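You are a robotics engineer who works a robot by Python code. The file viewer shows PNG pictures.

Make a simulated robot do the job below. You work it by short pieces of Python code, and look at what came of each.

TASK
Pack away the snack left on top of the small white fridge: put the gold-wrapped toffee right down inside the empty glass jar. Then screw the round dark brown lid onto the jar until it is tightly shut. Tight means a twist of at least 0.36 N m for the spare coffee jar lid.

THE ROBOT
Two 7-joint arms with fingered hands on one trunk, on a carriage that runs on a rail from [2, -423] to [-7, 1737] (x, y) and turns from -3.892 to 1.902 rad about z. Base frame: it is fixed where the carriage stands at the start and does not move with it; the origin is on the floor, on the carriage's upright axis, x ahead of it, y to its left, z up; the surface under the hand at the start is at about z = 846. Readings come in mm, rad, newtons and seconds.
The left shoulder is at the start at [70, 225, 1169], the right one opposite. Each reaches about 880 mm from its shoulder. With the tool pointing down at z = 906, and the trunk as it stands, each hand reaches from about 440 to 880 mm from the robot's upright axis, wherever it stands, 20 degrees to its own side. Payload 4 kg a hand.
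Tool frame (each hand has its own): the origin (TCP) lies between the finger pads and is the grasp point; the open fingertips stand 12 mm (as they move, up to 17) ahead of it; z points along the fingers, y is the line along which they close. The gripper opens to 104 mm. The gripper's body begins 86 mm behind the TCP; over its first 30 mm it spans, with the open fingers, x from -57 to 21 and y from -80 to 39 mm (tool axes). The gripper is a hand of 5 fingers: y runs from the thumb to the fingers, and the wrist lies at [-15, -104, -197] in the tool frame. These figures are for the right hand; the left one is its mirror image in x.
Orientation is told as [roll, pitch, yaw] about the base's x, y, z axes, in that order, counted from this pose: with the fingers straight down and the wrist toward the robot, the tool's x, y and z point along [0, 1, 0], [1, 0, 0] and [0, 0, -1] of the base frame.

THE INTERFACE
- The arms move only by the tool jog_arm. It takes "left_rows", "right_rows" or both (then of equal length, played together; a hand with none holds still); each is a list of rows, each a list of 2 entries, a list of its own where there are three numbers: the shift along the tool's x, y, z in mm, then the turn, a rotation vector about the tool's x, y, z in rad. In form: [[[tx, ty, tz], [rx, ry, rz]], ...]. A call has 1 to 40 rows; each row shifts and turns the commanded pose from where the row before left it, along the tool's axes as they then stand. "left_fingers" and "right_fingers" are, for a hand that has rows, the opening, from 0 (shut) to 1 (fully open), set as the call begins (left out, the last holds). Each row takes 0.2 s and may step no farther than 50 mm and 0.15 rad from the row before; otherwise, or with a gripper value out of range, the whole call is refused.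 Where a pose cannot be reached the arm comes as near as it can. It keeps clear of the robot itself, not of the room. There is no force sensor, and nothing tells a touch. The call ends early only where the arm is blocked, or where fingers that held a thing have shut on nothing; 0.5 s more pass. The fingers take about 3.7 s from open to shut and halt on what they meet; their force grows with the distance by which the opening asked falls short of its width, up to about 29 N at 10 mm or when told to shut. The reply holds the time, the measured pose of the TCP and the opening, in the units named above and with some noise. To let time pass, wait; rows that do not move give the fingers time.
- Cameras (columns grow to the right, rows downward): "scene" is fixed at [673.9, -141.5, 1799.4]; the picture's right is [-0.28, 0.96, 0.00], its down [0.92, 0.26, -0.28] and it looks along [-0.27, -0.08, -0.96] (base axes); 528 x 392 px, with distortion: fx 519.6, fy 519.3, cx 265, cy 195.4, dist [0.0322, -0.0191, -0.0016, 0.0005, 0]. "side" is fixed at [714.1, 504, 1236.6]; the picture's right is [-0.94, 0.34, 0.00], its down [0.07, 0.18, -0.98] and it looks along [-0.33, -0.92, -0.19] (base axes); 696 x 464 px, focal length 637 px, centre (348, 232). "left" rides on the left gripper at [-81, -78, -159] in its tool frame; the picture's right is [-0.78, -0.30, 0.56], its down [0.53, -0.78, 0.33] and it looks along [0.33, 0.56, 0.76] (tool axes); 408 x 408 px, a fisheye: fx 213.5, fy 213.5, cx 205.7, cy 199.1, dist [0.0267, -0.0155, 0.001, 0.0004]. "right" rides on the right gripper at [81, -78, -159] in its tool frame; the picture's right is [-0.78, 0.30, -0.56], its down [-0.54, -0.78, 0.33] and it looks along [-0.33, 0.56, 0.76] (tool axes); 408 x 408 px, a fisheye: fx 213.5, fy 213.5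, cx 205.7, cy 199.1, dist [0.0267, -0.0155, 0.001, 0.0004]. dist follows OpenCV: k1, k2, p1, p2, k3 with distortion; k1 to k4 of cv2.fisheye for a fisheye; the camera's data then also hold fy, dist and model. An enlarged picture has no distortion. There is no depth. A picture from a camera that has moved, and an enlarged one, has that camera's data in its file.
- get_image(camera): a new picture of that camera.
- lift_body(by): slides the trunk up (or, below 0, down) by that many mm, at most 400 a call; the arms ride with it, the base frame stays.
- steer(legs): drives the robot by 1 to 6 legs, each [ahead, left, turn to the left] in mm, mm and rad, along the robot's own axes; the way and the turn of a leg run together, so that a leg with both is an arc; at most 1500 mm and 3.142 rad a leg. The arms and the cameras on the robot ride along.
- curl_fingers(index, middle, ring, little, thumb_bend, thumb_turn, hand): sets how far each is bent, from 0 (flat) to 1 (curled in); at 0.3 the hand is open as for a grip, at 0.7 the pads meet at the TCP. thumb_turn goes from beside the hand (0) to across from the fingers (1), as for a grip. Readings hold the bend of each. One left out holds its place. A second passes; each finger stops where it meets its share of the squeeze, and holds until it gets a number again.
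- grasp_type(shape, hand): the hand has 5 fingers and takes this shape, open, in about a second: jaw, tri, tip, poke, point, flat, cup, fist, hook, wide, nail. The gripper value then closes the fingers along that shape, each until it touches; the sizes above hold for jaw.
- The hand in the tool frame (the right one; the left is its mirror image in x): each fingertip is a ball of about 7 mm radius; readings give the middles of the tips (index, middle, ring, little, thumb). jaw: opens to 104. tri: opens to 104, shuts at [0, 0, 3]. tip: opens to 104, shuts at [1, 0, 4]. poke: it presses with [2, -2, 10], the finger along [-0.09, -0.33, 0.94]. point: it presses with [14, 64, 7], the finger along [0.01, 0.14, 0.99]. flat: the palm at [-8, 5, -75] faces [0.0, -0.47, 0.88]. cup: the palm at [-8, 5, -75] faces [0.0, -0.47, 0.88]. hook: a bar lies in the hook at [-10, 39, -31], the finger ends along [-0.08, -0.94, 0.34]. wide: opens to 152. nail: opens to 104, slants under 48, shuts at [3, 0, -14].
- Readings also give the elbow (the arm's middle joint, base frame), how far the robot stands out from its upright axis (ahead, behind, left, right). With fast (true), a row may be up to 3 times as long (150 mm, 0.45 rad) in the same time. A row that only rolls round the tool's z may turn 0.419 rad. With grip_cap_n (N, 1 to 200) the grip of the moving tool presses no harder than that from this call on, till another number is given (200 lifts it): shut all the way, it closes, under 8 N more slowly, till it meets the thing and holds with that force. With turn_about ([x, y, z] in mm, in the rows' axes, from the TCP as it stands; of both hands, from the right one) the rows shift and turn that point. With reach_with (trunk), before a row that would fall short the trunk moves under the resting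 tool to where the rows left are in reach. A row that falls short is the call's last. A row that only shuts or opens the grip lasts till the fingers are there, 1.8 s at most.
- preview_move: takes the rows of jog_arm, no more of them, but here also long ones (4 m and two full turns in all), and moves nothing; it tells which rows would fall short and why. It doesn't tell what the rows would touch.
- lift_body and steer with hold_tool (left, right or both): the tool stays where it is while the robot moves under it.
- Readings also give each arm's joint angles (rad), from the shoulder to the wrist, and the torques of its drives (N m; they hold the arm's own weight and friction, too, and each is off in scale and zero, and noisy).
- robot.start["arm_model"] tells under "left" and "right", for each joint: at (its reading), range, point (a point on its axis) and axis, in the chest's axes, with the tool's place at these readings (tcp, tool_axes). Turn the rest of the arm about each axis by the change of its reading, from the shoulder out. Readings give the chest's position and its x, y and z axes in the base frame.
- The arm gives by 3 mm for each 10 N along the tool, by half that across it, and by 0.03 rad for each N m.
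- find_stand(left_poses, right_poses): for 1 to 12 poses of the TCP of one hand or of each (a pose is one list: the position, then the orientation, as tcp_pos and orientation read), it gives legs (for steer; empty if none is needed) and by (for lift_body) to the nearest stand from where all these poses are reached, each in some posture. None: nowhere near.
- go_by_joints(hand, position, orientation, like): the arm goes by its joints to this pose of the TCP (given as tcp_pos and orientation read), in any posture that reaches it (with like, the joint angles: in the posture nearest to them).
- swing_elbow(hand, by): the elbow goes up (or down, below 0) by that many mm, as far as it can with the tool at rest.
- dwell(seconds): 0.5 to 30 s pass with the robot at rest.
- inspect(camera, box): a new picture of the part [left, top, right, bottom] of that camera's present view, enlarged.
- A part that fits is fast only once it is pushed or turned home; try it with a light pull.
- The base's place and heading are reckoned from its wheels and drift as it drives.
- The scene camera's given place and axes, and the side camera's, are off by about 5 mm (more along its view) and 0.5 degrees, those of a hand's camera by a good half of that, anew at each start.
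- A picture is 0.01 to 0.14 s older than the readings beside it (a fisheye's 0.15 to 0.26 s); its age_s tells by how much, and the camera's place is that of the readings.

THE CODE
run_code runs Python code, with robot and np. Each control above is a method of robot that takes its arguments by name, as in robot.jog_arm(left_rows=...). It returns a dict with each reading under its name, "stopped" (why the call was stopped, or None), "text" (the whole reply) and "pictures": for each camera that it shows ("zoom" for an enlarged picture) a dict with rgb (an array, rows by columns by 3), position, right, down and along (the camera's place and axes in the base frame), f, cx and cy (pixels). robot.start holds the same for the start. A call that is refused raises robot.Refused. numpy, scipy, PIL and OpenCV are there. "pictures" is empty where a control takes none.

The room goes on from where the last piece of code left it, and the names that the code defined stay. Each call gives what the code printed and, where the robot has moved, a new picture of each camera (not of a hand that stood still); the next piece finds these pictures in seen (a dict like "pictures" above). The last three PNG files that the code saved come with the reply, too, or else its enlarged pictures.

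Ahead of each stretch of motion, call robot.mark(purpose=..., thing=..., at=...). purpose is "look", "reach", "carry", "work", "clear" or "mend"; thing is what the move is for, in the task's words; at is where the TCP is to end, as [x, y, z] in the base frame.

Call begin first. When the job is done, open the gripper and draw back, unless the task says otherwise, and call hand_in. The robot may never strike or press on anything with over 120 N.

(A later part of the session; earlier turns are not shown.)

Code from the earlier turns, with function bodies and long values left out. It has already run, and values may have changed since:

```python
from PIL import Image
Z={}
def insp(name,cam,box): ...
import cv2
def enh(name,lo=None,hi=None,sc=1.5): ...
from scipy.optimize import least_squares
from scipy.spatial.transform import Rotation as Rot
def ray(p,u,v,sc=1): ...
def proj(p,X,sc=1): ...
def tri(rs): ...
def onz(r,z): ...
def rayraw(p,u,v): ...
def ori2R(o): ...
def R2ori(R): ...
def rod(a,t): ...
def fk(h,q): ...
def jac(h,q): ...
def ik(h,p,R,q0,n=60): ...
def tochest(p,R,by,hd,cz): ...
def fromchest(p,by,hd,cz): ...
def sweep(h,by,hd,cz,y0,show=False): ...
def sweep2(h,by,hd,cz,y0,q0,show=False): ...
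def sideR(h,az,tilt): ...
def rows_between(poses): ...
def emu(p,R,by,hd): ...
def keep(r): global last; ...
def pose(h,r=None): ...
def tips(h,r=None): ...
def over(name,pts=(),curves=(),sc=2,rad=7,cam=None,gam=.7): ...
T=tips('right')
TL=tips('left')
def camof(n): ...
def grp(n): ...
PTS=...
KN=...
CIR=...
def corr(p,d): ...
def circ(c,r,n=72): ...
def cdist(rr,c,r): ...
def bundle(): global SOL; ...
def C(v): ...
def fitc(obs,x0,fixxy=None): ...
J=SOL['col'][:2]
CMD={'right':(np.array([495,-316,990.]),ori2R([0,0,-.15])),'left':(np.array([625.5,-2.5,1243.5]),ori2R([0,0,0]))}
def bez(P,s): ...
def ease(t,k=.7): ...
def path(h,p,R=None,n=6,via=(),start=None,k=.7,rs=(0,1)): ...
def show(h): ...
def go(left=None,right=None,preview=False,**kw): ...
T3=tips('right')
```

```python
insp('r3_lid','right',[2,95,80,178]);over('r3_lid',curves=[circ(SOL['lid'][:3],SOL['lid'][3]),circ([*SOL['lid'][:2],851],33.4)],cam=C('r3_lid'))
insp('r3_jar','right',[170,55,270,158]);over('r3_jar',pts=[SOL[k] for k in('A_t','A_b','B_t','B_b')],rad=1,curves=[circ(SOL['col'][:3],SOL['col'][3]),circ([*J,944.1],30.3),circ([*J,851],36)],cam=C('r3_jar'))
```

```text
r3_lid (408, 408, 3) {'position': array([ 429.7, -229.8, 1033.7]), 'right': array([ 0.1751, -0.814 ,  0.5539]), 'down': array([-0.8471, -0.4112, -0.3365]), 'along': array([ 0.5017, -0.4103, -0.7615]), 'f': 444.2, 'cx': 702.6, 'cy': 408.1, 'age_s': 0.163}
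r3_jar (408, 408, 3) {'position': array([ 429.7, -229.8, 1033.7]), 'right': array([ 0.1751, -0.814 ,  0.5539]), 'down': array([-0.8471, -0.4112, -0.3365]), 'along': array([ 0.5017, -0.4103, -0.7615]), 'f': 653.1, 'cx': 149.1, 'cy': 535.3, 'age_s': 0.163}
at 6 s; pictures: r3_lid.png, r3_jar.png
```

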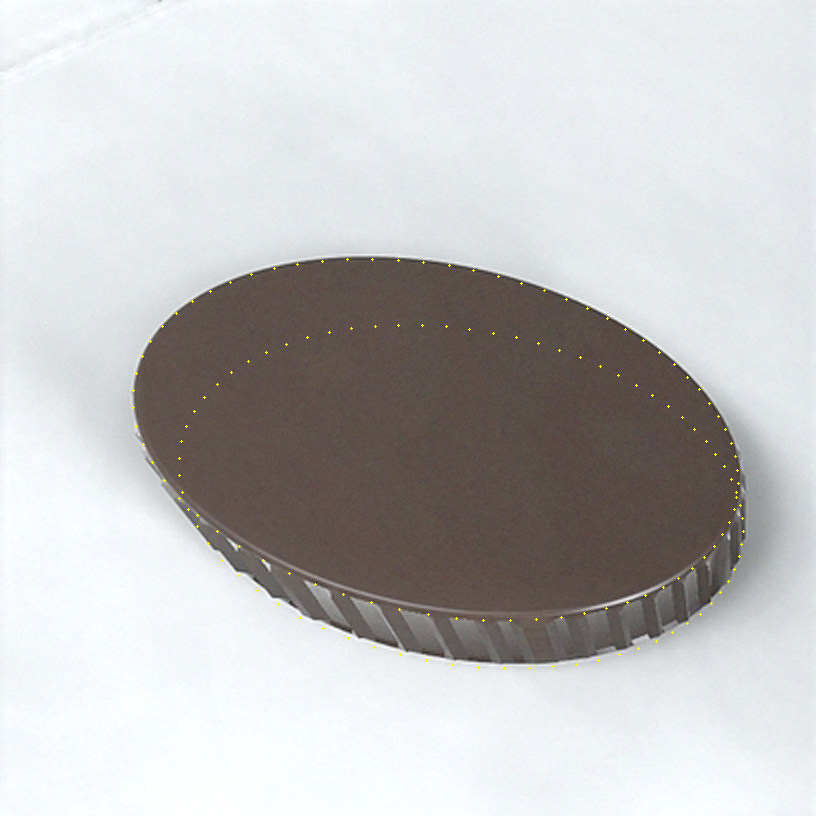

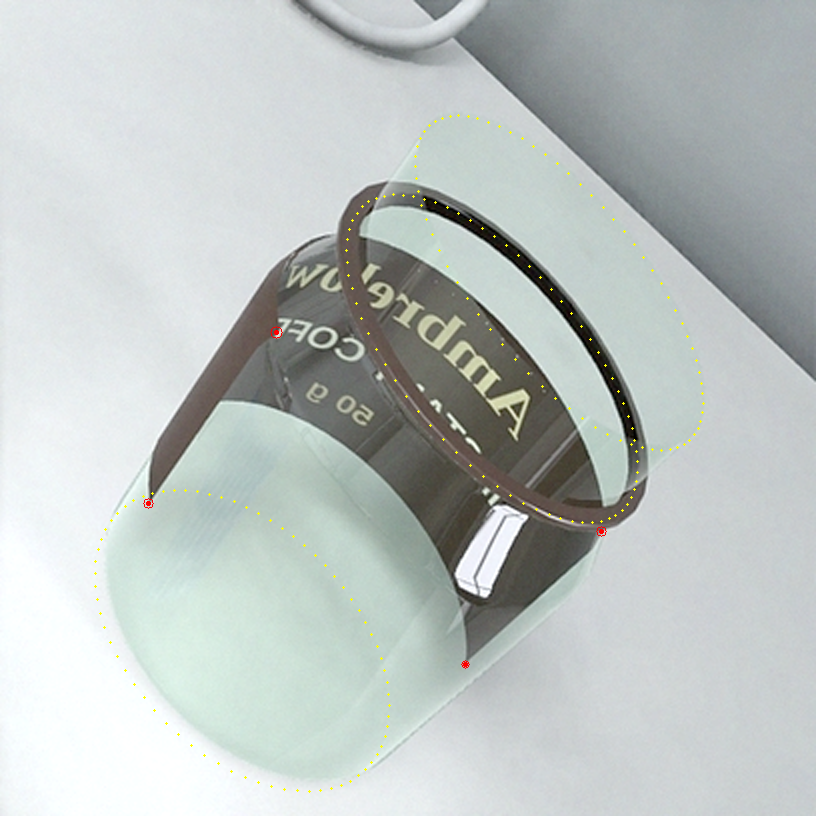

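```python
KN+=[(T3[0],'sd_3',2,400,476),(T3[4],'sd_3',2,920,428),(T3[0],'r3_t',2,519,213),(T3[4],'r3_t',2,390,592)]
PTS+=[('A_b','r3_jar',2,150,502),('B_b','r3_jar',2,466,662),('A_t','r3_jar',2,276,332),('tof','r3_t',2,416,390)]
CIR+=[('lid','r3_lid',2,[(370,257),(134,400),(739,490),(510,620)]),('col','r3_jar',2,[(395,193),(348,245),(638,480),(590,520)])]
bundle()
t=SOL['tof']
go(right=path('right',[t[0]+.5,t[1],860.7],n=3),right_fingers=0.33)
go(right=[CMD['right']],right_fingers=0.0,grip_cap_n=8)
insp('sd_4','side',[245,335,345,405]);over('sd_4',tips('right')[[0,4]],cam=C('sd_4'),sc=1)
insp('r4_t','right',[160,195,260,295]);over('r4_t')
```

```text
rms 0.5827373561679507 max 2.4196135765661992 58
scene [-2.8552 -3.0555  1.2466  0.0016 -0.0048  0.0012] [3.6 3.8 2.7]
side [ 0.861  -0.5917 -3.981   0.0007  0.0043 -0.0014] [2.9 2.9 2.9]
right [-0.0489 -1.5948  2.0511  0.0001  0.0042  0.0072] [0.8 0.8 0.9]
left [-1.6787  0.7056  1.4046 -0.0048 -0.0025 -0.0004] [1.9 1.7 1.9]
g_l [-0.0444  0.0222  0.0133 -0.0002 -0.0001 -0.    ] [0.4 0.4 0.4]
g_r3 [-0.2996  0.0962  0.0599 -0.0002 -0.0003  0.0001] [0.4 0.4 0.4]
g_r2 [ 0.1777 -0.0901 -0.1564  0.0003 -0.     -0.0003] [0.4 0.3 0.4]
g_r [ 0.0772 -0.0486  0.1085 -0.      0.0005  0.0006] [0.4 0.4 0.4]
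tof [ 495.4 -319.   864. ] [0.5 0.7 0.8]
A_b [ 632.  -263.6  874.2] [0.6 0.7 0.8]
B_t [ 646.1 -334.1  915. ] [0.7 1.  1. ]
B_b [ 646.3 -336.1  874.4] [0.7 0.8 1. ]
A_t [ 632.4 -264.7  914.7] [0.6 0.7 0.8]
lid [ 529.6 -143.8  864.7   32.9] [0.7 0.8 0.9]
col [ 645.4 -298.4  927.9   31.4] [0.6 0.7 0.7]
right pos [495.9, -319.6, 862.8] cmd [ 495.9 -319.   860.7] ori [0.007, -0.004, -0.148] cmd [ 0.    0.   -0.15] gap 30.3
  tips [[0.3, 21.9, 4.9], [-9.2, -4.8, -46.9], [-25.7, -7.4, -54.2], [-35.8, -7.9, -61.8], [0.4, -24.7, 3.3]] bend [0.57, 0.93, 0.95, 0.96, 0.58, 1.0]
  q [0.656, 1.23, -0.899, 2.142, -2.471, 1.19, -2.054] tau [8.9, 7.83, 5.11, 1.88, -0.51, -0.07, 0.0] elbow [159.3, -541.9, 1076.8] chest [-0.2, 1.0, 1169.6]
{"right joints allow a turn about the tool's z of": [5.411, -0.524]}
right pos [495.8, -319.2, 863.0] cmd [ 495.9 -319.   860.7] ori [0.001, -0.002, -0.149] cmd [ 0.    0.   -0.15] gap 13.0
  tips [[-0.2, 14.1, 2.9], [-9.1, -2.5, -52.8], [-25.5, -7.2, -60.7], [-35.9, -7.1, -67.1], [0.0, -14.6, 3.4]] bend [0.64, 0.97, 0.99, 1.0, 0.64, 1.0]
  q [0.658, 1.227, -0.899, 2.142, -2.473, 1.201, -2.056] tau [8.6, 7.68, 4.68, 1.95, -0.34, -0.13, -0.06] elbow [157.2, -540.2, 1073.0] chest [0.1, 0.8, 1169.6]
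{"right joints allow a turn about the tool's z of": [5.411, -0.524]}
sd_4 (464, 696, 3) {'position': array([ 714.1,  504. , 1236.6]), 'right': array([-0.9406,  0.3395,  0.    ]), 'down': array([ 0.0656,  0.1818, -0.9811]), 'along': array([-0.3331, -0.9229, -0.1933]), 'f': 4225.1, 'cx': 699.3, 'cy': -682.7, 'age_s': 0.111}
r4_t (408, 408, 3) {'position': array([ 430.4, -228.6, 1021.8]), 'right': array([ 0.1772, -0.8129,  0.5548]), 'down': array([-0.8468, -0.4132, -0.3348]), 'along': array([ 0.5014, -0.4104, -0.7616]), 'f': 799.7, 'cx': 185.5, 'cy': 15.7, 'age_s': 0.155}
at 9 s; pictures: scene, right, side, sd_4.png, r4_t.png
```

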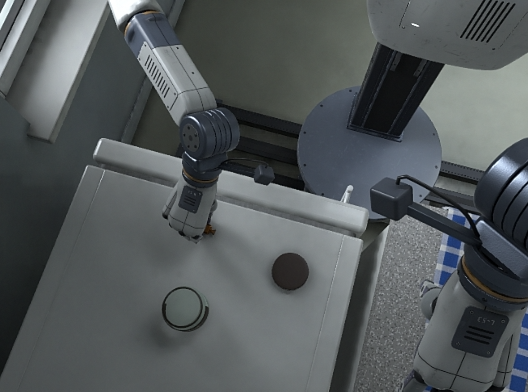

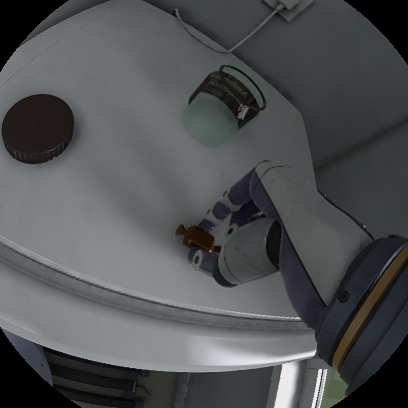

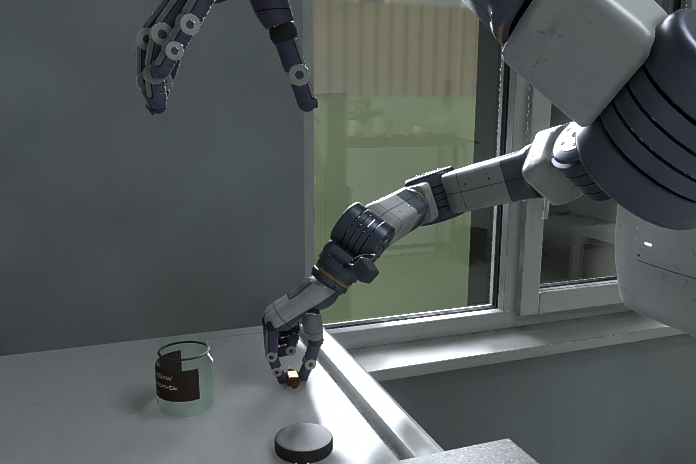

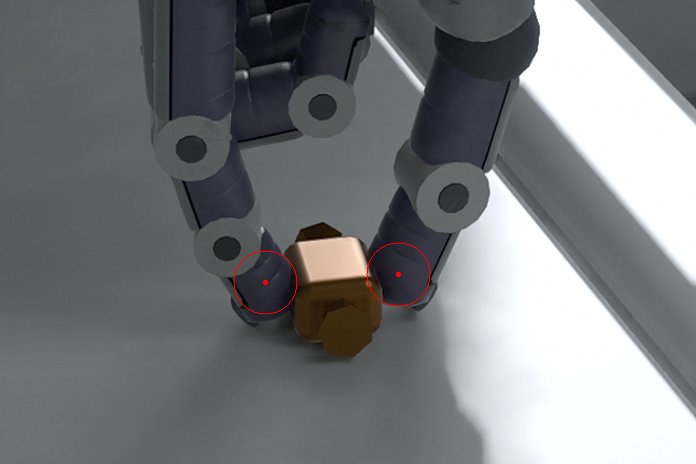

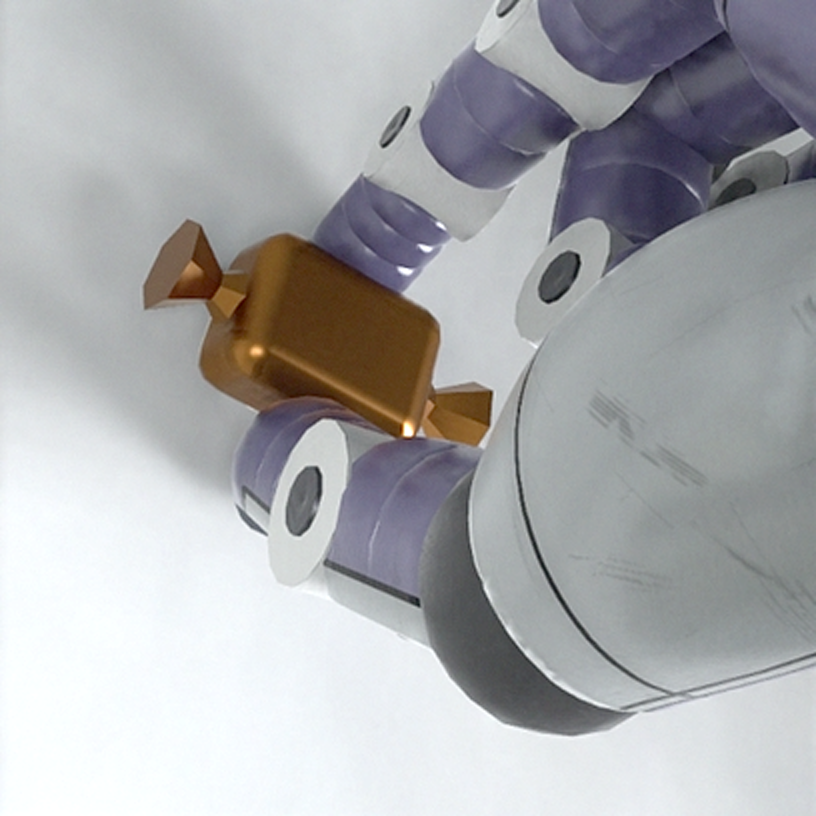

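```python
J=SOL['col'][:2].copy()
robot.mark(purpose='carry',thing='gold-wrapped toffee',at=[float(J[0]),float(J[1]),947])
P=path('right',[*J,964],n=13,via=[[496,-319,1000],[*J,1025]],k=.85)
print(np.array([p for p,R in P]).round())
go(right=P)
insp('sd_5','side',[130,290,250,400]);over('sd_5',tips('right')[[0,4]],curves=[circ([*J,943.5],30.3)],cam=C('sd_5'),sc=1.5)
insp('r5_t','right',[140,190,270,320]);over('r5_t',curves=[circ([*J,943.5],30.3)],cam=C('r5_t'))
```

```text
[[ 496. -319.  871.]
 [ 498. -319.  891.]
 [ 505. -318.  916.]
 [ 517. -316.  941.]
 [ 536. -314.  964.]
 [ 558. -310.  981.]
 [ 583. -307.  992.]
 [ 606. -304.  995.]
 [ 624. -301.  993.]
 [ 636. -300.  985.]
 [ 643. -299.  977.]
 [ 645. -298.  969.]
 [ 645. -298.  964.]]
right pos [645.1, -298.2, 964.2] cmd [ 645.4 -298.4  964. ] ori [0.004, 0.003, -0.15] cmd [ 0.    0.   -0.15] gap 11.8
  tips [[-0.2, 14.1, 2.9], [-9.8, -1.8, -58.8], [-25.5, -4.4, -66.1], [-37.2, -5.4, -70.6], [0.0, -14.6, 3.4]] bend [0.64, 1.0, 1.0, 1.0, 0.65, 1.0]
  q [1.08, 0.845, -0.887, 1.656, -2.328, 1.421, -2.379] tau [16.46, 3.78, 5.85, 2.41, -0.72, -0.67, -0.02] elbow [287.2, -470.0, 1066.7] chest [-1.0, -0.5, 1169.0]
{"right joints allow a turn about the tool's z of": [2.443, -0.524]}
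sd_5 (464, 696, 3) {'position': array([ 714.1,  504. , 1236.6]), 'right': array([-0.9406,  0.3395,  0.    ]), 'down': array([ 0.0656,  0.1818, -0.9811]), 'along': array([-0.3331, -0.9229, -0.1933]), 'f': 2688.7, 'cx': 1014.5, 'cy': -244.7, 'age_s': 0.103}
r5_t (408, 408, 3) {'position': array([ 581.3, -207.8, 1123.3]), 'right': array([ 0.1797, -0.812 ,  0.5553]), 'down': array([-0.8487, -0.4134, -0.3298]), 'along': array([ 0.4973, -0.412 , -0.7635]), 'f': 581.4, 'cx': 206.1, 'cy': 26.8, 'age_s': 0.181}
at 12 s; pictures: scene, right, side, sd_5.png, r5_t.png
```

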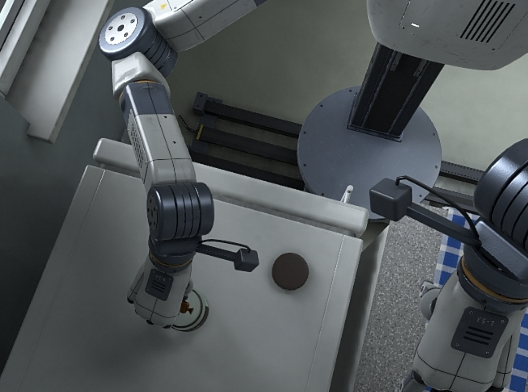

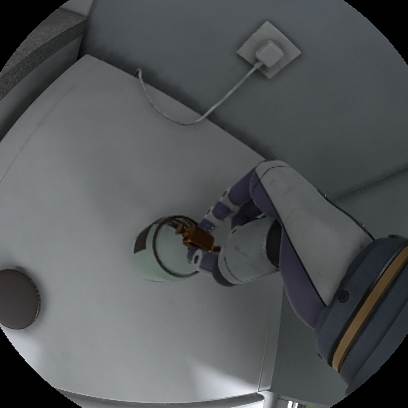

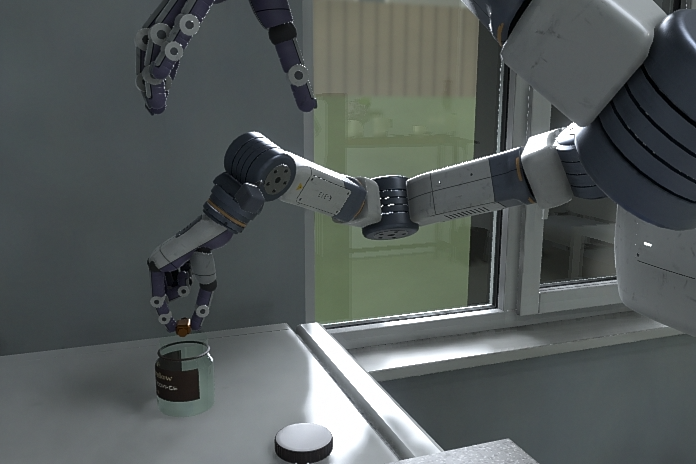

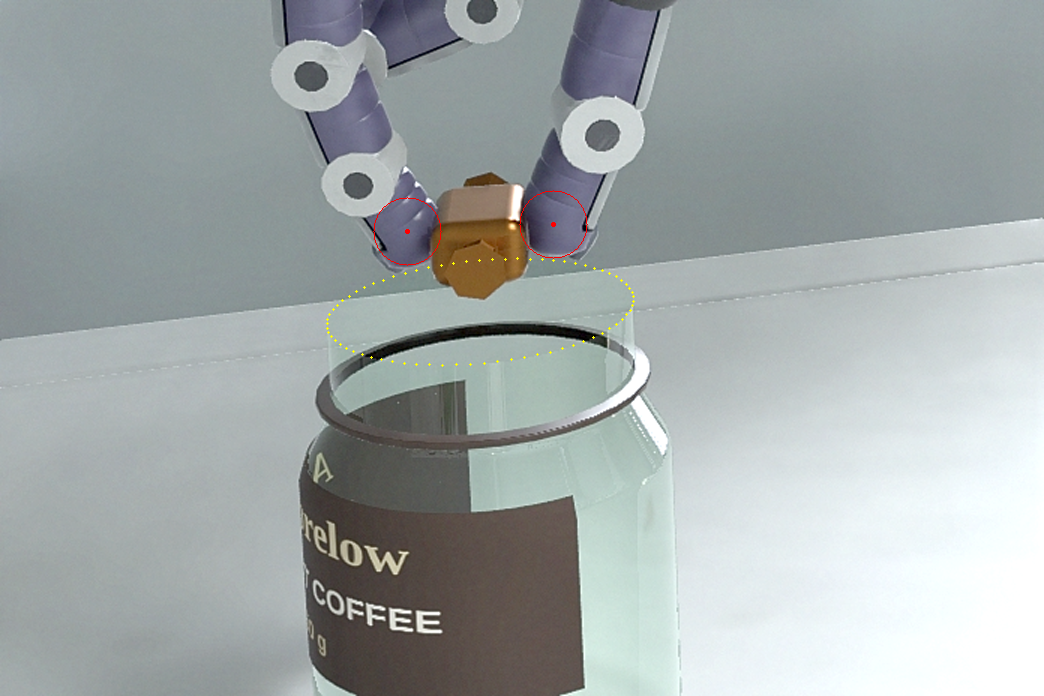

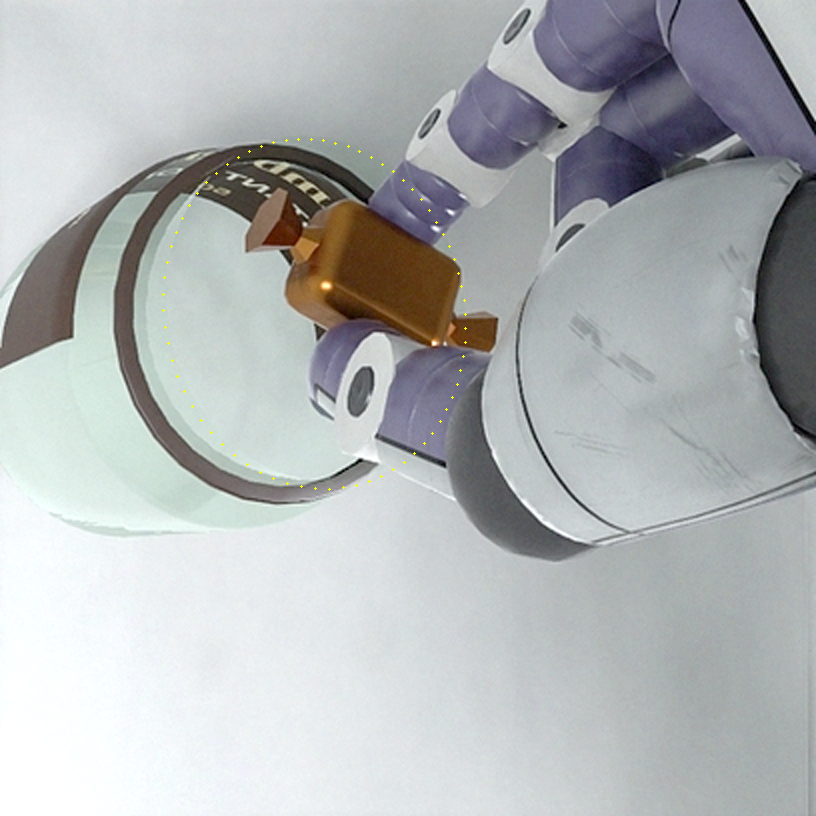

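```python
go(right=path('right',[*J,950],n=3))
go(right=[CMD['right']]*2,right_fingers=0.22)
insp('sd_6','side',[130,300,250,425]);over('sd_6',curves=[circ([*J,943.5],30.3)],cam=C('sd_6'),sc=1.5)
insp('r6_t','right',[125,190,265,320]);over('r6_t',curves=[circ([*J,943.5],30.3)],cam=C('r6_t'))
```

```text
right pos [646.0, -298.7, 950.4] cmd [ 645.4 -298.4  950. ] ori [0.004, 0.004, -0.15] cmd [ 0.    0.   -0.15] gap 11.8
  tips [[-0.2, 14.1, 2.9], [-9.8, -1.8, -58.8], [-25.5, -4.4, -66.1], [-37.2, -5.4, -70.6], [0.0, -14.6, 3.4]] bend [0.64, 1.0, 1.0, 1.0, 0.65, 1.0]
  q [1.058, 0.845, -0.897, 1.651, -2.342, 1.391, -2.372] tau [16.2, 4.11, 6.14, 2.74, -0.71, -0.73, 0.08] elbow [281.4, -468.3, 1065.1] chest [-1.0, -0.4, 1169.0]
{"right joints allow a turn about the tool's z of": [2.443, -0.524]}
right pos [646.1, -298.9, 950.8] cmd [ 645.4 -298.4  950. ] ori [0.004, 0.003, -0.15] cmd [ 0.    0.   -0.15] gap 20.9
  tips [[-0.8, 18.1, 5.3], [-7.4, -4.9, -52.2], [-25.0, -5.6, -60.6], [-37.0, -5.8, -66.1], [-0.1, -20.2, 2.6]] bend [0.6, 0.96, 0.98, 0.99, 0.61, 1.0]
  q [1.058, 0.845, -0.897, 1.651, -2.342, 1.391, -2.372] tau [16.75, 3.4, 6.55, 1.74, -0.59, -0.55, 0.02] elbow [281.4, -468.3, 1065.1] chest [-1.0, -0.5, 1169.0]
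{"right joints allow a turn about the tool's z of": [2.443, -0.524]}
sd_6 (464, 696, 3) {'position': array([ 714.1,  504. , 1236.6]), 'right': array([-0.9406,  0.3395,  0.    ]), 'down': array([ 0.0656,  0.1818, -0.9811]), 'along': array([-0.3331, -0.9229, -0.1933]), 'f': 2366.1, 'cx': 934.5, 'cy': -252.4, 'age_s': 0.079}
r6_t (408, 408, 3) {'position': array([ 581. , -207.7, 1109.2]), 'right': array([ 0.1777, -0.8118,  0.5562]), 'down': array([-0.8487, -0.4126, -0.3311]), 'along': array([ 0.4982, -0.4132, -0.7623]), 'f': 535.4, 'cx': 237.5, 'cy': 37.5, 'age_s': 0.157}
at 14 s; pictures: scene, right, side, sd_6.png, r6_t.png
```

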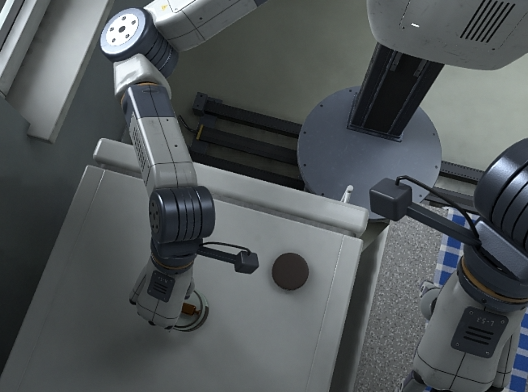

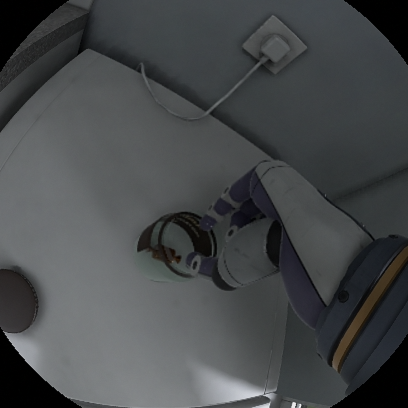

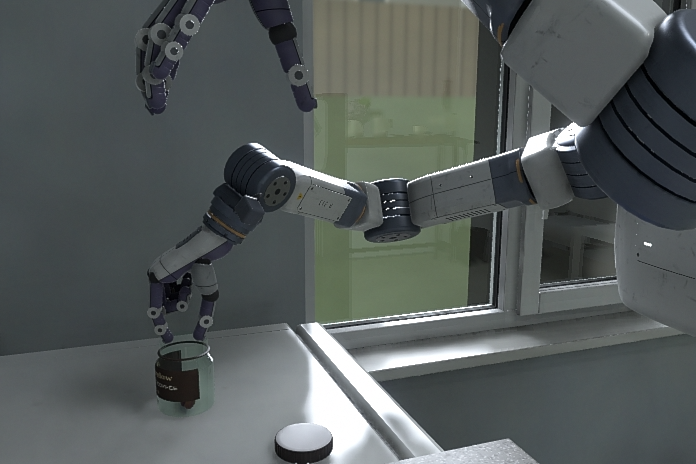

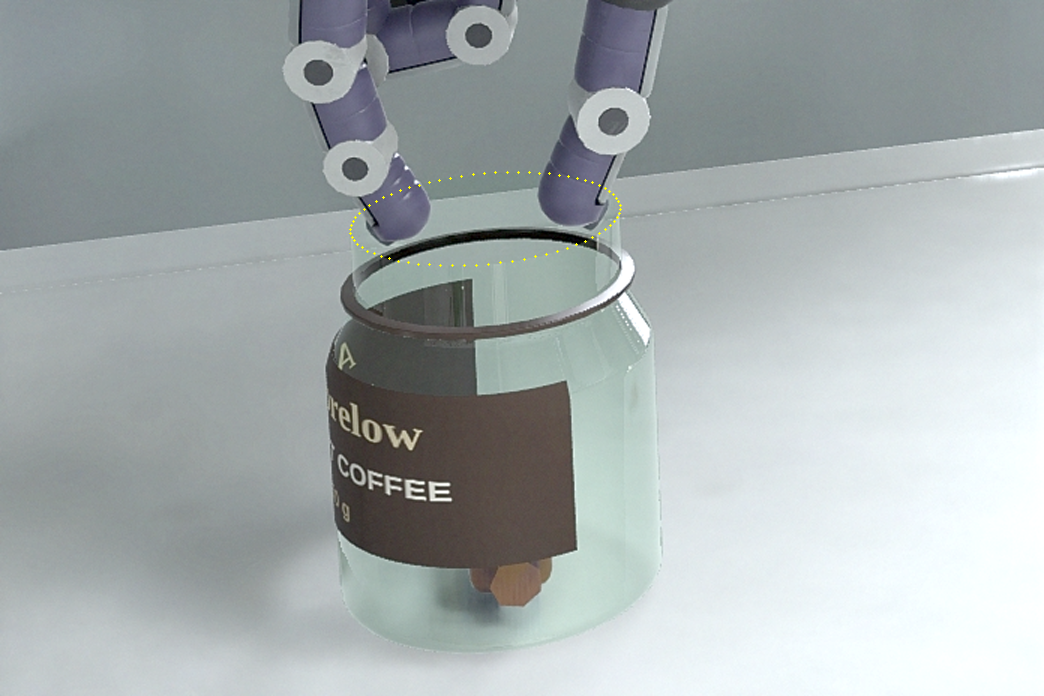

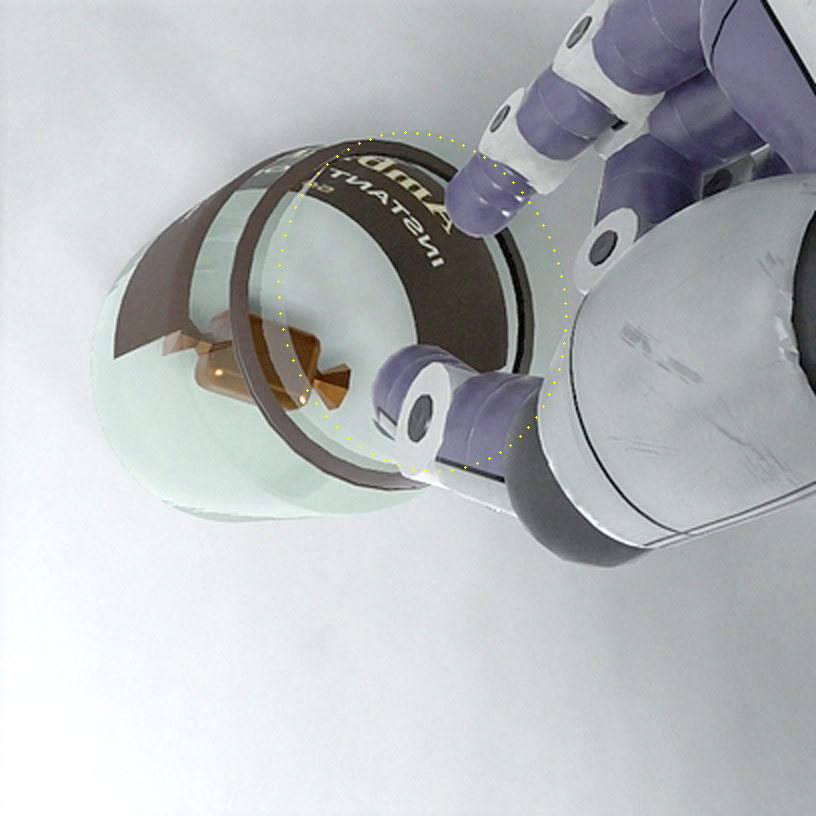

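```python
LID=SOL['lid'][:2].copy()
for by,hd in [(-220,-.3),(-230,-.2)]:
  for az in (1.1,1.3,1.5):
    Rs=sideR('right',az,.26)
    W=[([630,-420,1000],ori2R([0,0,0.2])),(np.array([*J,900])-Rs[:,2]*100,Rs),([*J,900],Rs)]
    r=robot.preview_move(right_rows=rows_between([CMD['right'],W[0]]+[emu(p,R,by,hd) for p,R in W]))
    print(by,hd,az,r['text'].split('\n')[0])
  W=[([*LID,980],ori2R([0,0,-.3])),([*LID,862],ori2R([0,0,0])),([*LID,980],ori2R([0,0,0])),([*J,980],ori2R([0,0,1.4]))]+[([*J,942],ori2R([0,0,y])) for y in (1.4,.5,-.5,-1.5,-2,-2.3,-2.6)]
  r=robot.preview_move(left_rows=rows_between([CMD['left']]+[emu(p,R,by,hd) for p,R in W]))
  print(r['text'].split('\n')[0])
```

```text
-220 -0.3 1.1 every row is in reach
-220 -0.3 1.3 every row is in reach
-220 -0.3 1.5 every row is in reach
every row is in reach
-230 -0.2 1.1 every row is in reach
-230 -0.2 1.3 every row is in reach
-230 -0.2 1.5 every row is in reach
left hand would fall short: row 11 (row 11: joint 4 at its end (1 is at the shoulder); short by 2.0 mm and 0.105 rad; no clear posture reaches the last pose from here; it does with the tool turned by [0.349, -0.384, 0.0] rad about the base axes; with reach_with the robot looks for a place from which the rows are in reach)
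at 14 s; pictures: scene, side
```

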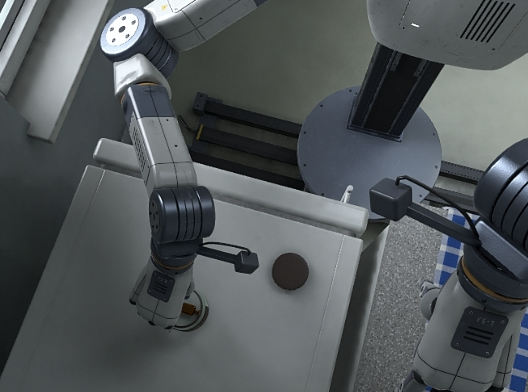

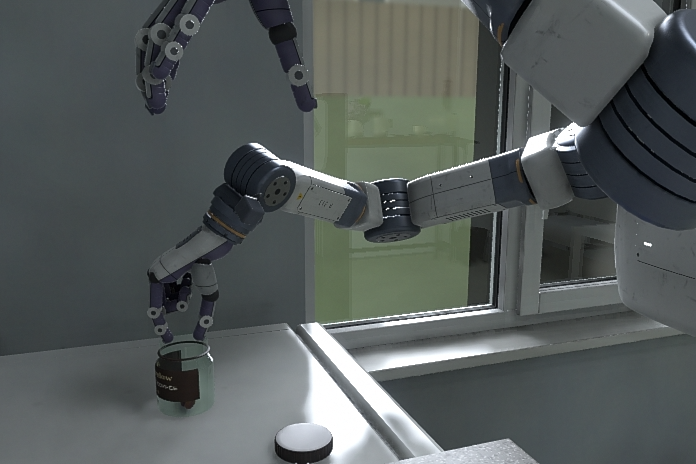

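```python
robot.mark(purpose='reach',thing='round dark brown lid',at=[float(LID[0]),float(LID[1]),865])
PR=path('right',[628,-415,995],ori2R([0,0,.15]),n=10,via=[[*J,1010]],rs=(.2,1))
PL=path('left',[*LID,1000],ori2R([0,0,0]),n=10)
go(left=PL,right=PR)
if not last['stopped']:
    pre=last
    insp('l2_jar','left',[300,90,408,200])
    keep(robot.steer(legs=[[33,-218,-0.3]],hold_tool='both'))
    print(last['text'])
```

```text
left pos [528.6, -140.9, 1001.3] cmd [ 529.6 -143.8 1000. ] ori [0.0, -0.002, 0.001] cmd [0. 0. 0.] gap 103.6
  tips [[-6.0, 58.0, 3.0], [11.2, 59.4, 4.0], [28.2, 60.4, 0.5], [43.1, 57.1, -19.2], [-0.3, -59.4, 2.4]] bend [0.3, 0.3, 0.3, 0.3, 0.3, 0.97]
  q [1.571, -0.038, -1.485, 1.548, 0.922, -1.649, 1.532] tau [17.74, 0.65, 7.14, 0.05, -0.8, 0.25, -0.07] elbow [407.9, 188.5, 1170.7] chest [-1.0, -0.4, 1168.9]
right pos [629.5, -415.4, 996.4] cmd [ 628. -415.  995.] ori [-0.002, 0.001, 0.148] cmd [0.   0.   0.15] gap 20.8
  tips [[-0.8, 18.1, 5.3], [-9.5, -4.4, -47.2], [-25.3, -6.4, -55.8], [-37.6, -7.9, -61.3], [-0.1, -20.2, 2.6]] bend [0.6, 0.93, 0.95, 0.96, 0.61, 1.0]
  q [1.068, 1.072, -0.775, 1.508, -1.936, 1.253, -2.99] tau [14.87, 4.9, 6.15, 2.13, -0.34, -0.68, 0.01] elbow [229.0, -519.3, 1096.6] chest [-1.0, -0.4, 1168.9]
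{"left joints allow a turn about the tool's z of": [2.618, -1.047], "right joints allow a turn about the tool's z of": [2.793, 0.0]}
l2_jar (408, 408, 3) {'position': array([ 450.6, -223.3, 1160.4]), 'right': array([-0.296 , -0.7763, -0.5566]), 'down': array([-0.7778,  0.5342, -0.3314]), 'along': array([ 0.5545,  0.3348, -0.7618]), 'f': 366.9, 'cx': -172.8, 'cy': 359.3, 'age_s': 0.183}
t: 22.4
left_tcp_pos: [527.4, -138.0, 1001.7]
left_orientation: [-0.003, -0.004, 0.003]
left_finger_gap: 103.6
left_shape: jaw
left_bend: [0.3, 0.3, 0.3, 0.3, 0.3, 0.97]
left_fingertips: [[-6.0, 58.0, 3.0], [11.2, 59.4, 4.0], [28.2, 60.4, 0.5], [43.1, 57.1, -19.2], [-0.3, -59.4, 2.4]]
left_joint angles: [1.525, 1.049, -1.414, 2.297, 0.981, -1.637, 1.491]
left_joint torques: [11.91, 0.97, 5.65, -0.44, -0.88, 0.44, -0.11]
left_elbow: [394.7, 195.8, 1163.9]
right_tcp_pos: [630.4, -411.4, 995.5]
right_orientation: [0.002, -0.001, 0.154]
right_finger_gap: 20.8
right_shape: tip
right_bend: [0.6, 0.93, 0.95, 0.96, 0.61, 1.0]
right_fingertips: [[-0.8, 18.1, 5.3], [-9.5, -4.4, -47.2], [-25.3, -6.4, -55.8], [-37.6, -7.9, -61.3], [-0.1, -20.2, 2.6]]
right_joint angles: [1.274, 0.276, -1.04, 1.419, -2.269, 1.382, -2.63]
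right_joint torques: [20.43, -0.35, 5.49, 2.61, -0.37, -0.7, -0.02]
right_elbow: [287.4, -618.6, 1079.3]
trunk travel left (down, up): [-664.0, 276.0]
robot x, y, heading: [3.8, -219.6, -0.293]
stands out: [708.0, 757.0, 2118.0, 442.0]
chest position: [0.7, -220.0, 1170.0]
chest axes: [[0.9574, -0.2887, -0.0001], [0.2887, 0.9574, 0.0004], [-0.0001, -0.0004, 1.0]]
at 22 s; pictures: scene, right, left, side, l2_jar.png
```

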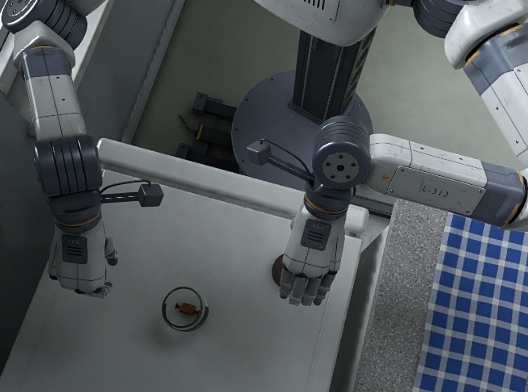

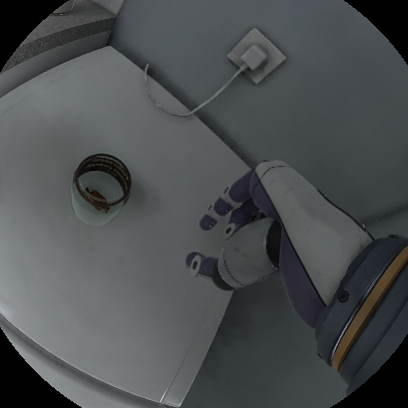

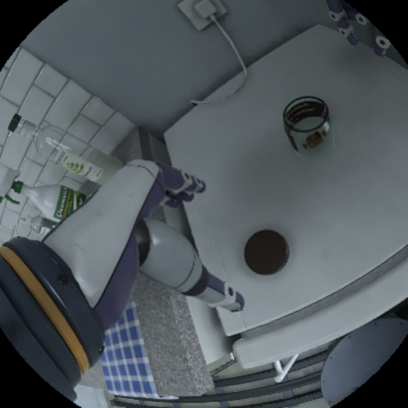

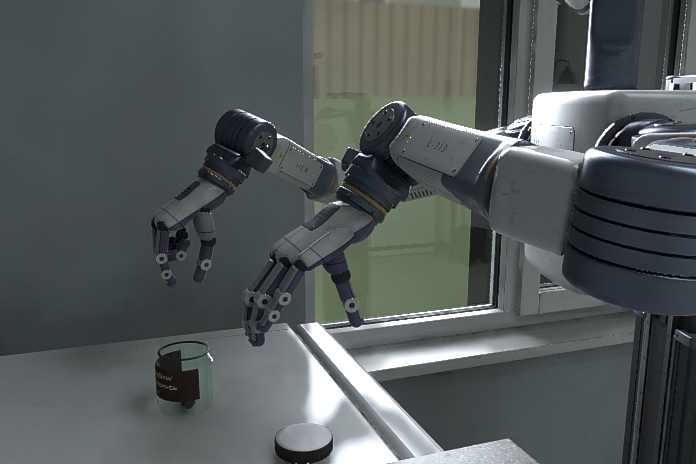

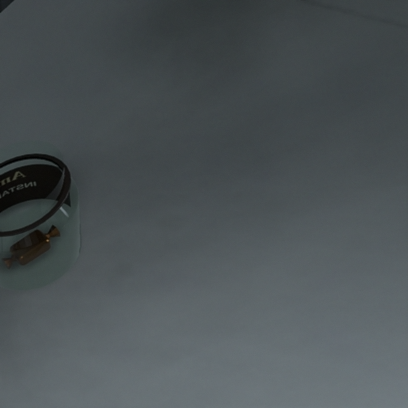

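```python
post=last
insp('l3_lid','left',[236,222,300,284]);over('l3_lid',curves=[circ(SOL['lid'][:3],SOL['lid'][3])],cam=C('l3_lid'))
insp('l3_jar','left',[274,86,346,162]);over('l3_jar',pts=[SOL[k] for k in('A_t','A_b','B_t','B_b')],rad=1,curves=[circ(SOL['col'][:3],SOL['col'][3])],cam=C('l3_jar'))
insp('r7_jar','right',[60,145,142,232]);over('r7_jar',pts=[SOL[k] for k in('A_t','A_b','B_t','B_b')],rad=1,curves=[circ(SOL['col'][:3],SOL['col'][3])],cam=C('r7_jar'))
```

```text
l3_lid (408, 408, 3) {'position': array([ 450.8, -217.9, 1161. ]), 'right': array([-0.2909, -0.7779, -0.5571]), 'down': array([-0.7771,  0.5317, -0.3366]), 'along': array([ 0.558 ,  0.335 , -0.7592]), 'f': 1151.9, 'cx': -165.4, 'cy': -116.8, 'age_s': 0.166}
l3_jar (408, 408, 3) {'position': array([ 450.8, -217.9, 1161. ]), 'right': array([-0.2909, -0.7779, -0.5571]), 'down': array([-0.7771,  0.5317, -0.3366]), 'along': array([ 0.558 ,  0.335 , -0.7592]), 'f': 776.7, 'cx': -259.4, 'cy': 543.0, 'age_s': 0.166}
r7_jar (408, 408, 3) {'position': array([ 539.8, -343.6, 1154.6]), 'right': array([ 0.4128, -0.722 ,  0.5553]), 'down': array([-0.6845, -0.648 , -0.3339]), 'along': array([ 0.601 , -0.2423, -0.7617]), 'f': 790.3, 'cx': 650.6, 'cy': 252.3, 'age_s': 0.165}
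at 22 s; pictures: l3_lid.png, l3_jar.png, r7_jar.png
```

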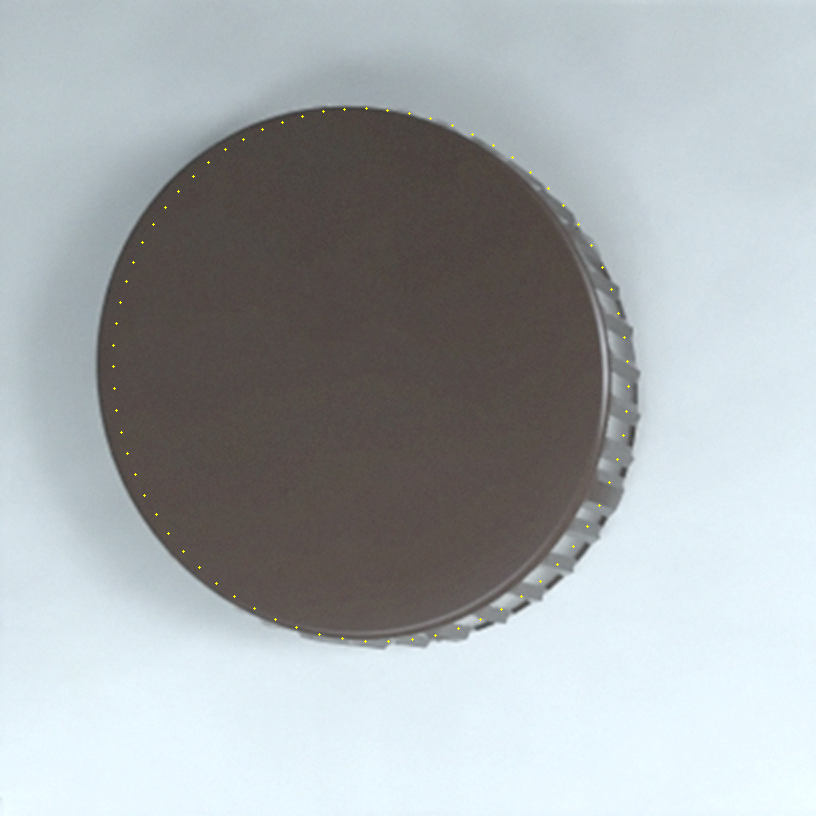

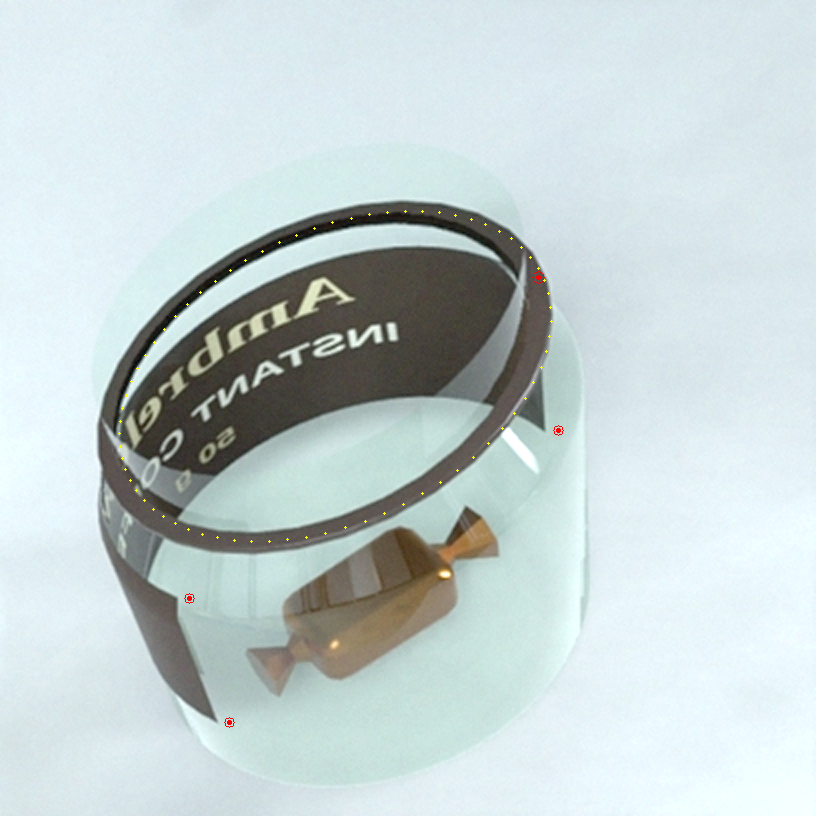

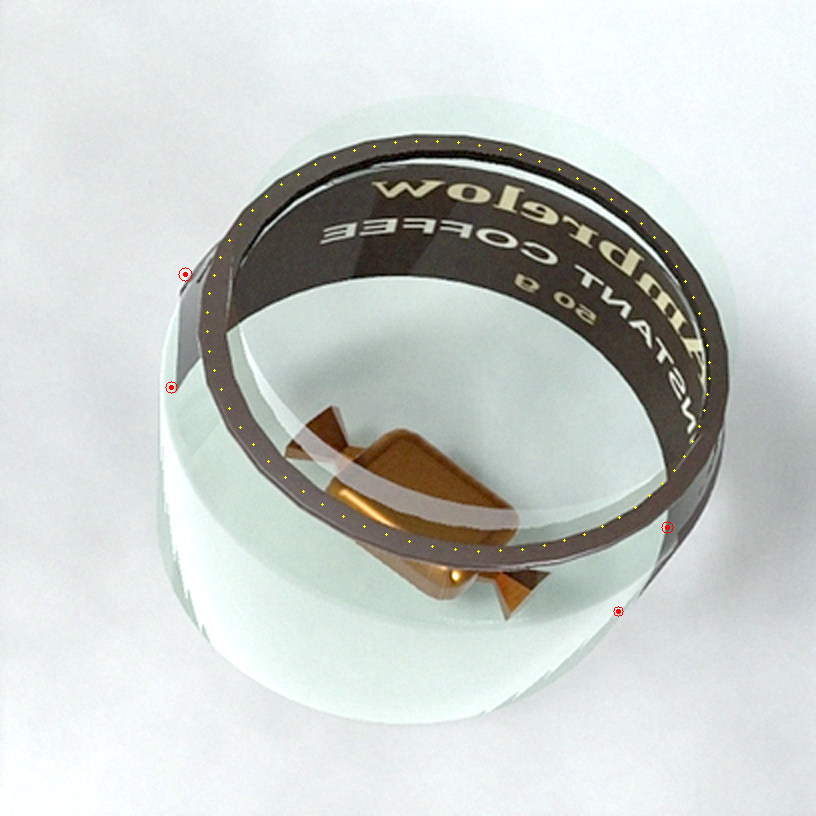

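```python
TL7=tips('left');TR7=tips('right')
insp('sd_7','side',[230,270,375,355]);over('sd_7',TL7,cam=C('sd_7'))
insp('sd_7r','side',[145,230,225,292]);over('sd_7r',TR7[[0,4]],cam=C('sd_7r'),sc=1)
insp('l3_f','left',[140,155,260,325]);over('l3_f',TL7,cam=C('l3_f'))
```

```text
sd_7 (464, 696, 3) {'position': array([ 714.1,  504. , 1236.6]), 'right': array([-0.9406,  0.3395,  0.    ]), 'down': array([ 0.0656,  0.1818, -0.9811]), 'along': array([-0.3331, -0.9229, -0.1933]), 'f': 3059.6, 'cx': 566.4, 'cy': -154.4, 'age_s': 0.054}
sd_7r (464, 696, 3) {'position': array([ 714.1,  504. , 1236.6]), 'right': array([-0.9406,  0.3395,  0.    ]), 'down': array([ 0.0656,  0.1818, -0.9811]), 'along': array([-0.3331, -0.9229, -0.1933]), 'f': 4770.3, 'cx': 1567.9, 'cy': 15.0, 'age_s': 0.054}
l3_f (408, 408, 3) {'position': array([ 450.8, -217.9, 1161. ]), 'right': array([-0.2909, -0.7779, -0.5571]), 'down': array([-0.7771,  0.5317, -0.3366]), 'along': array([ 0.558 ,  0.335 , -0.7592]), 'f': 451.8, 'cx': 218.6, 'cy': 97.2, 'age_s': 0.166}
at 22 s; pictures: sd_7.png, sd_7r.png, l3_f.png
```

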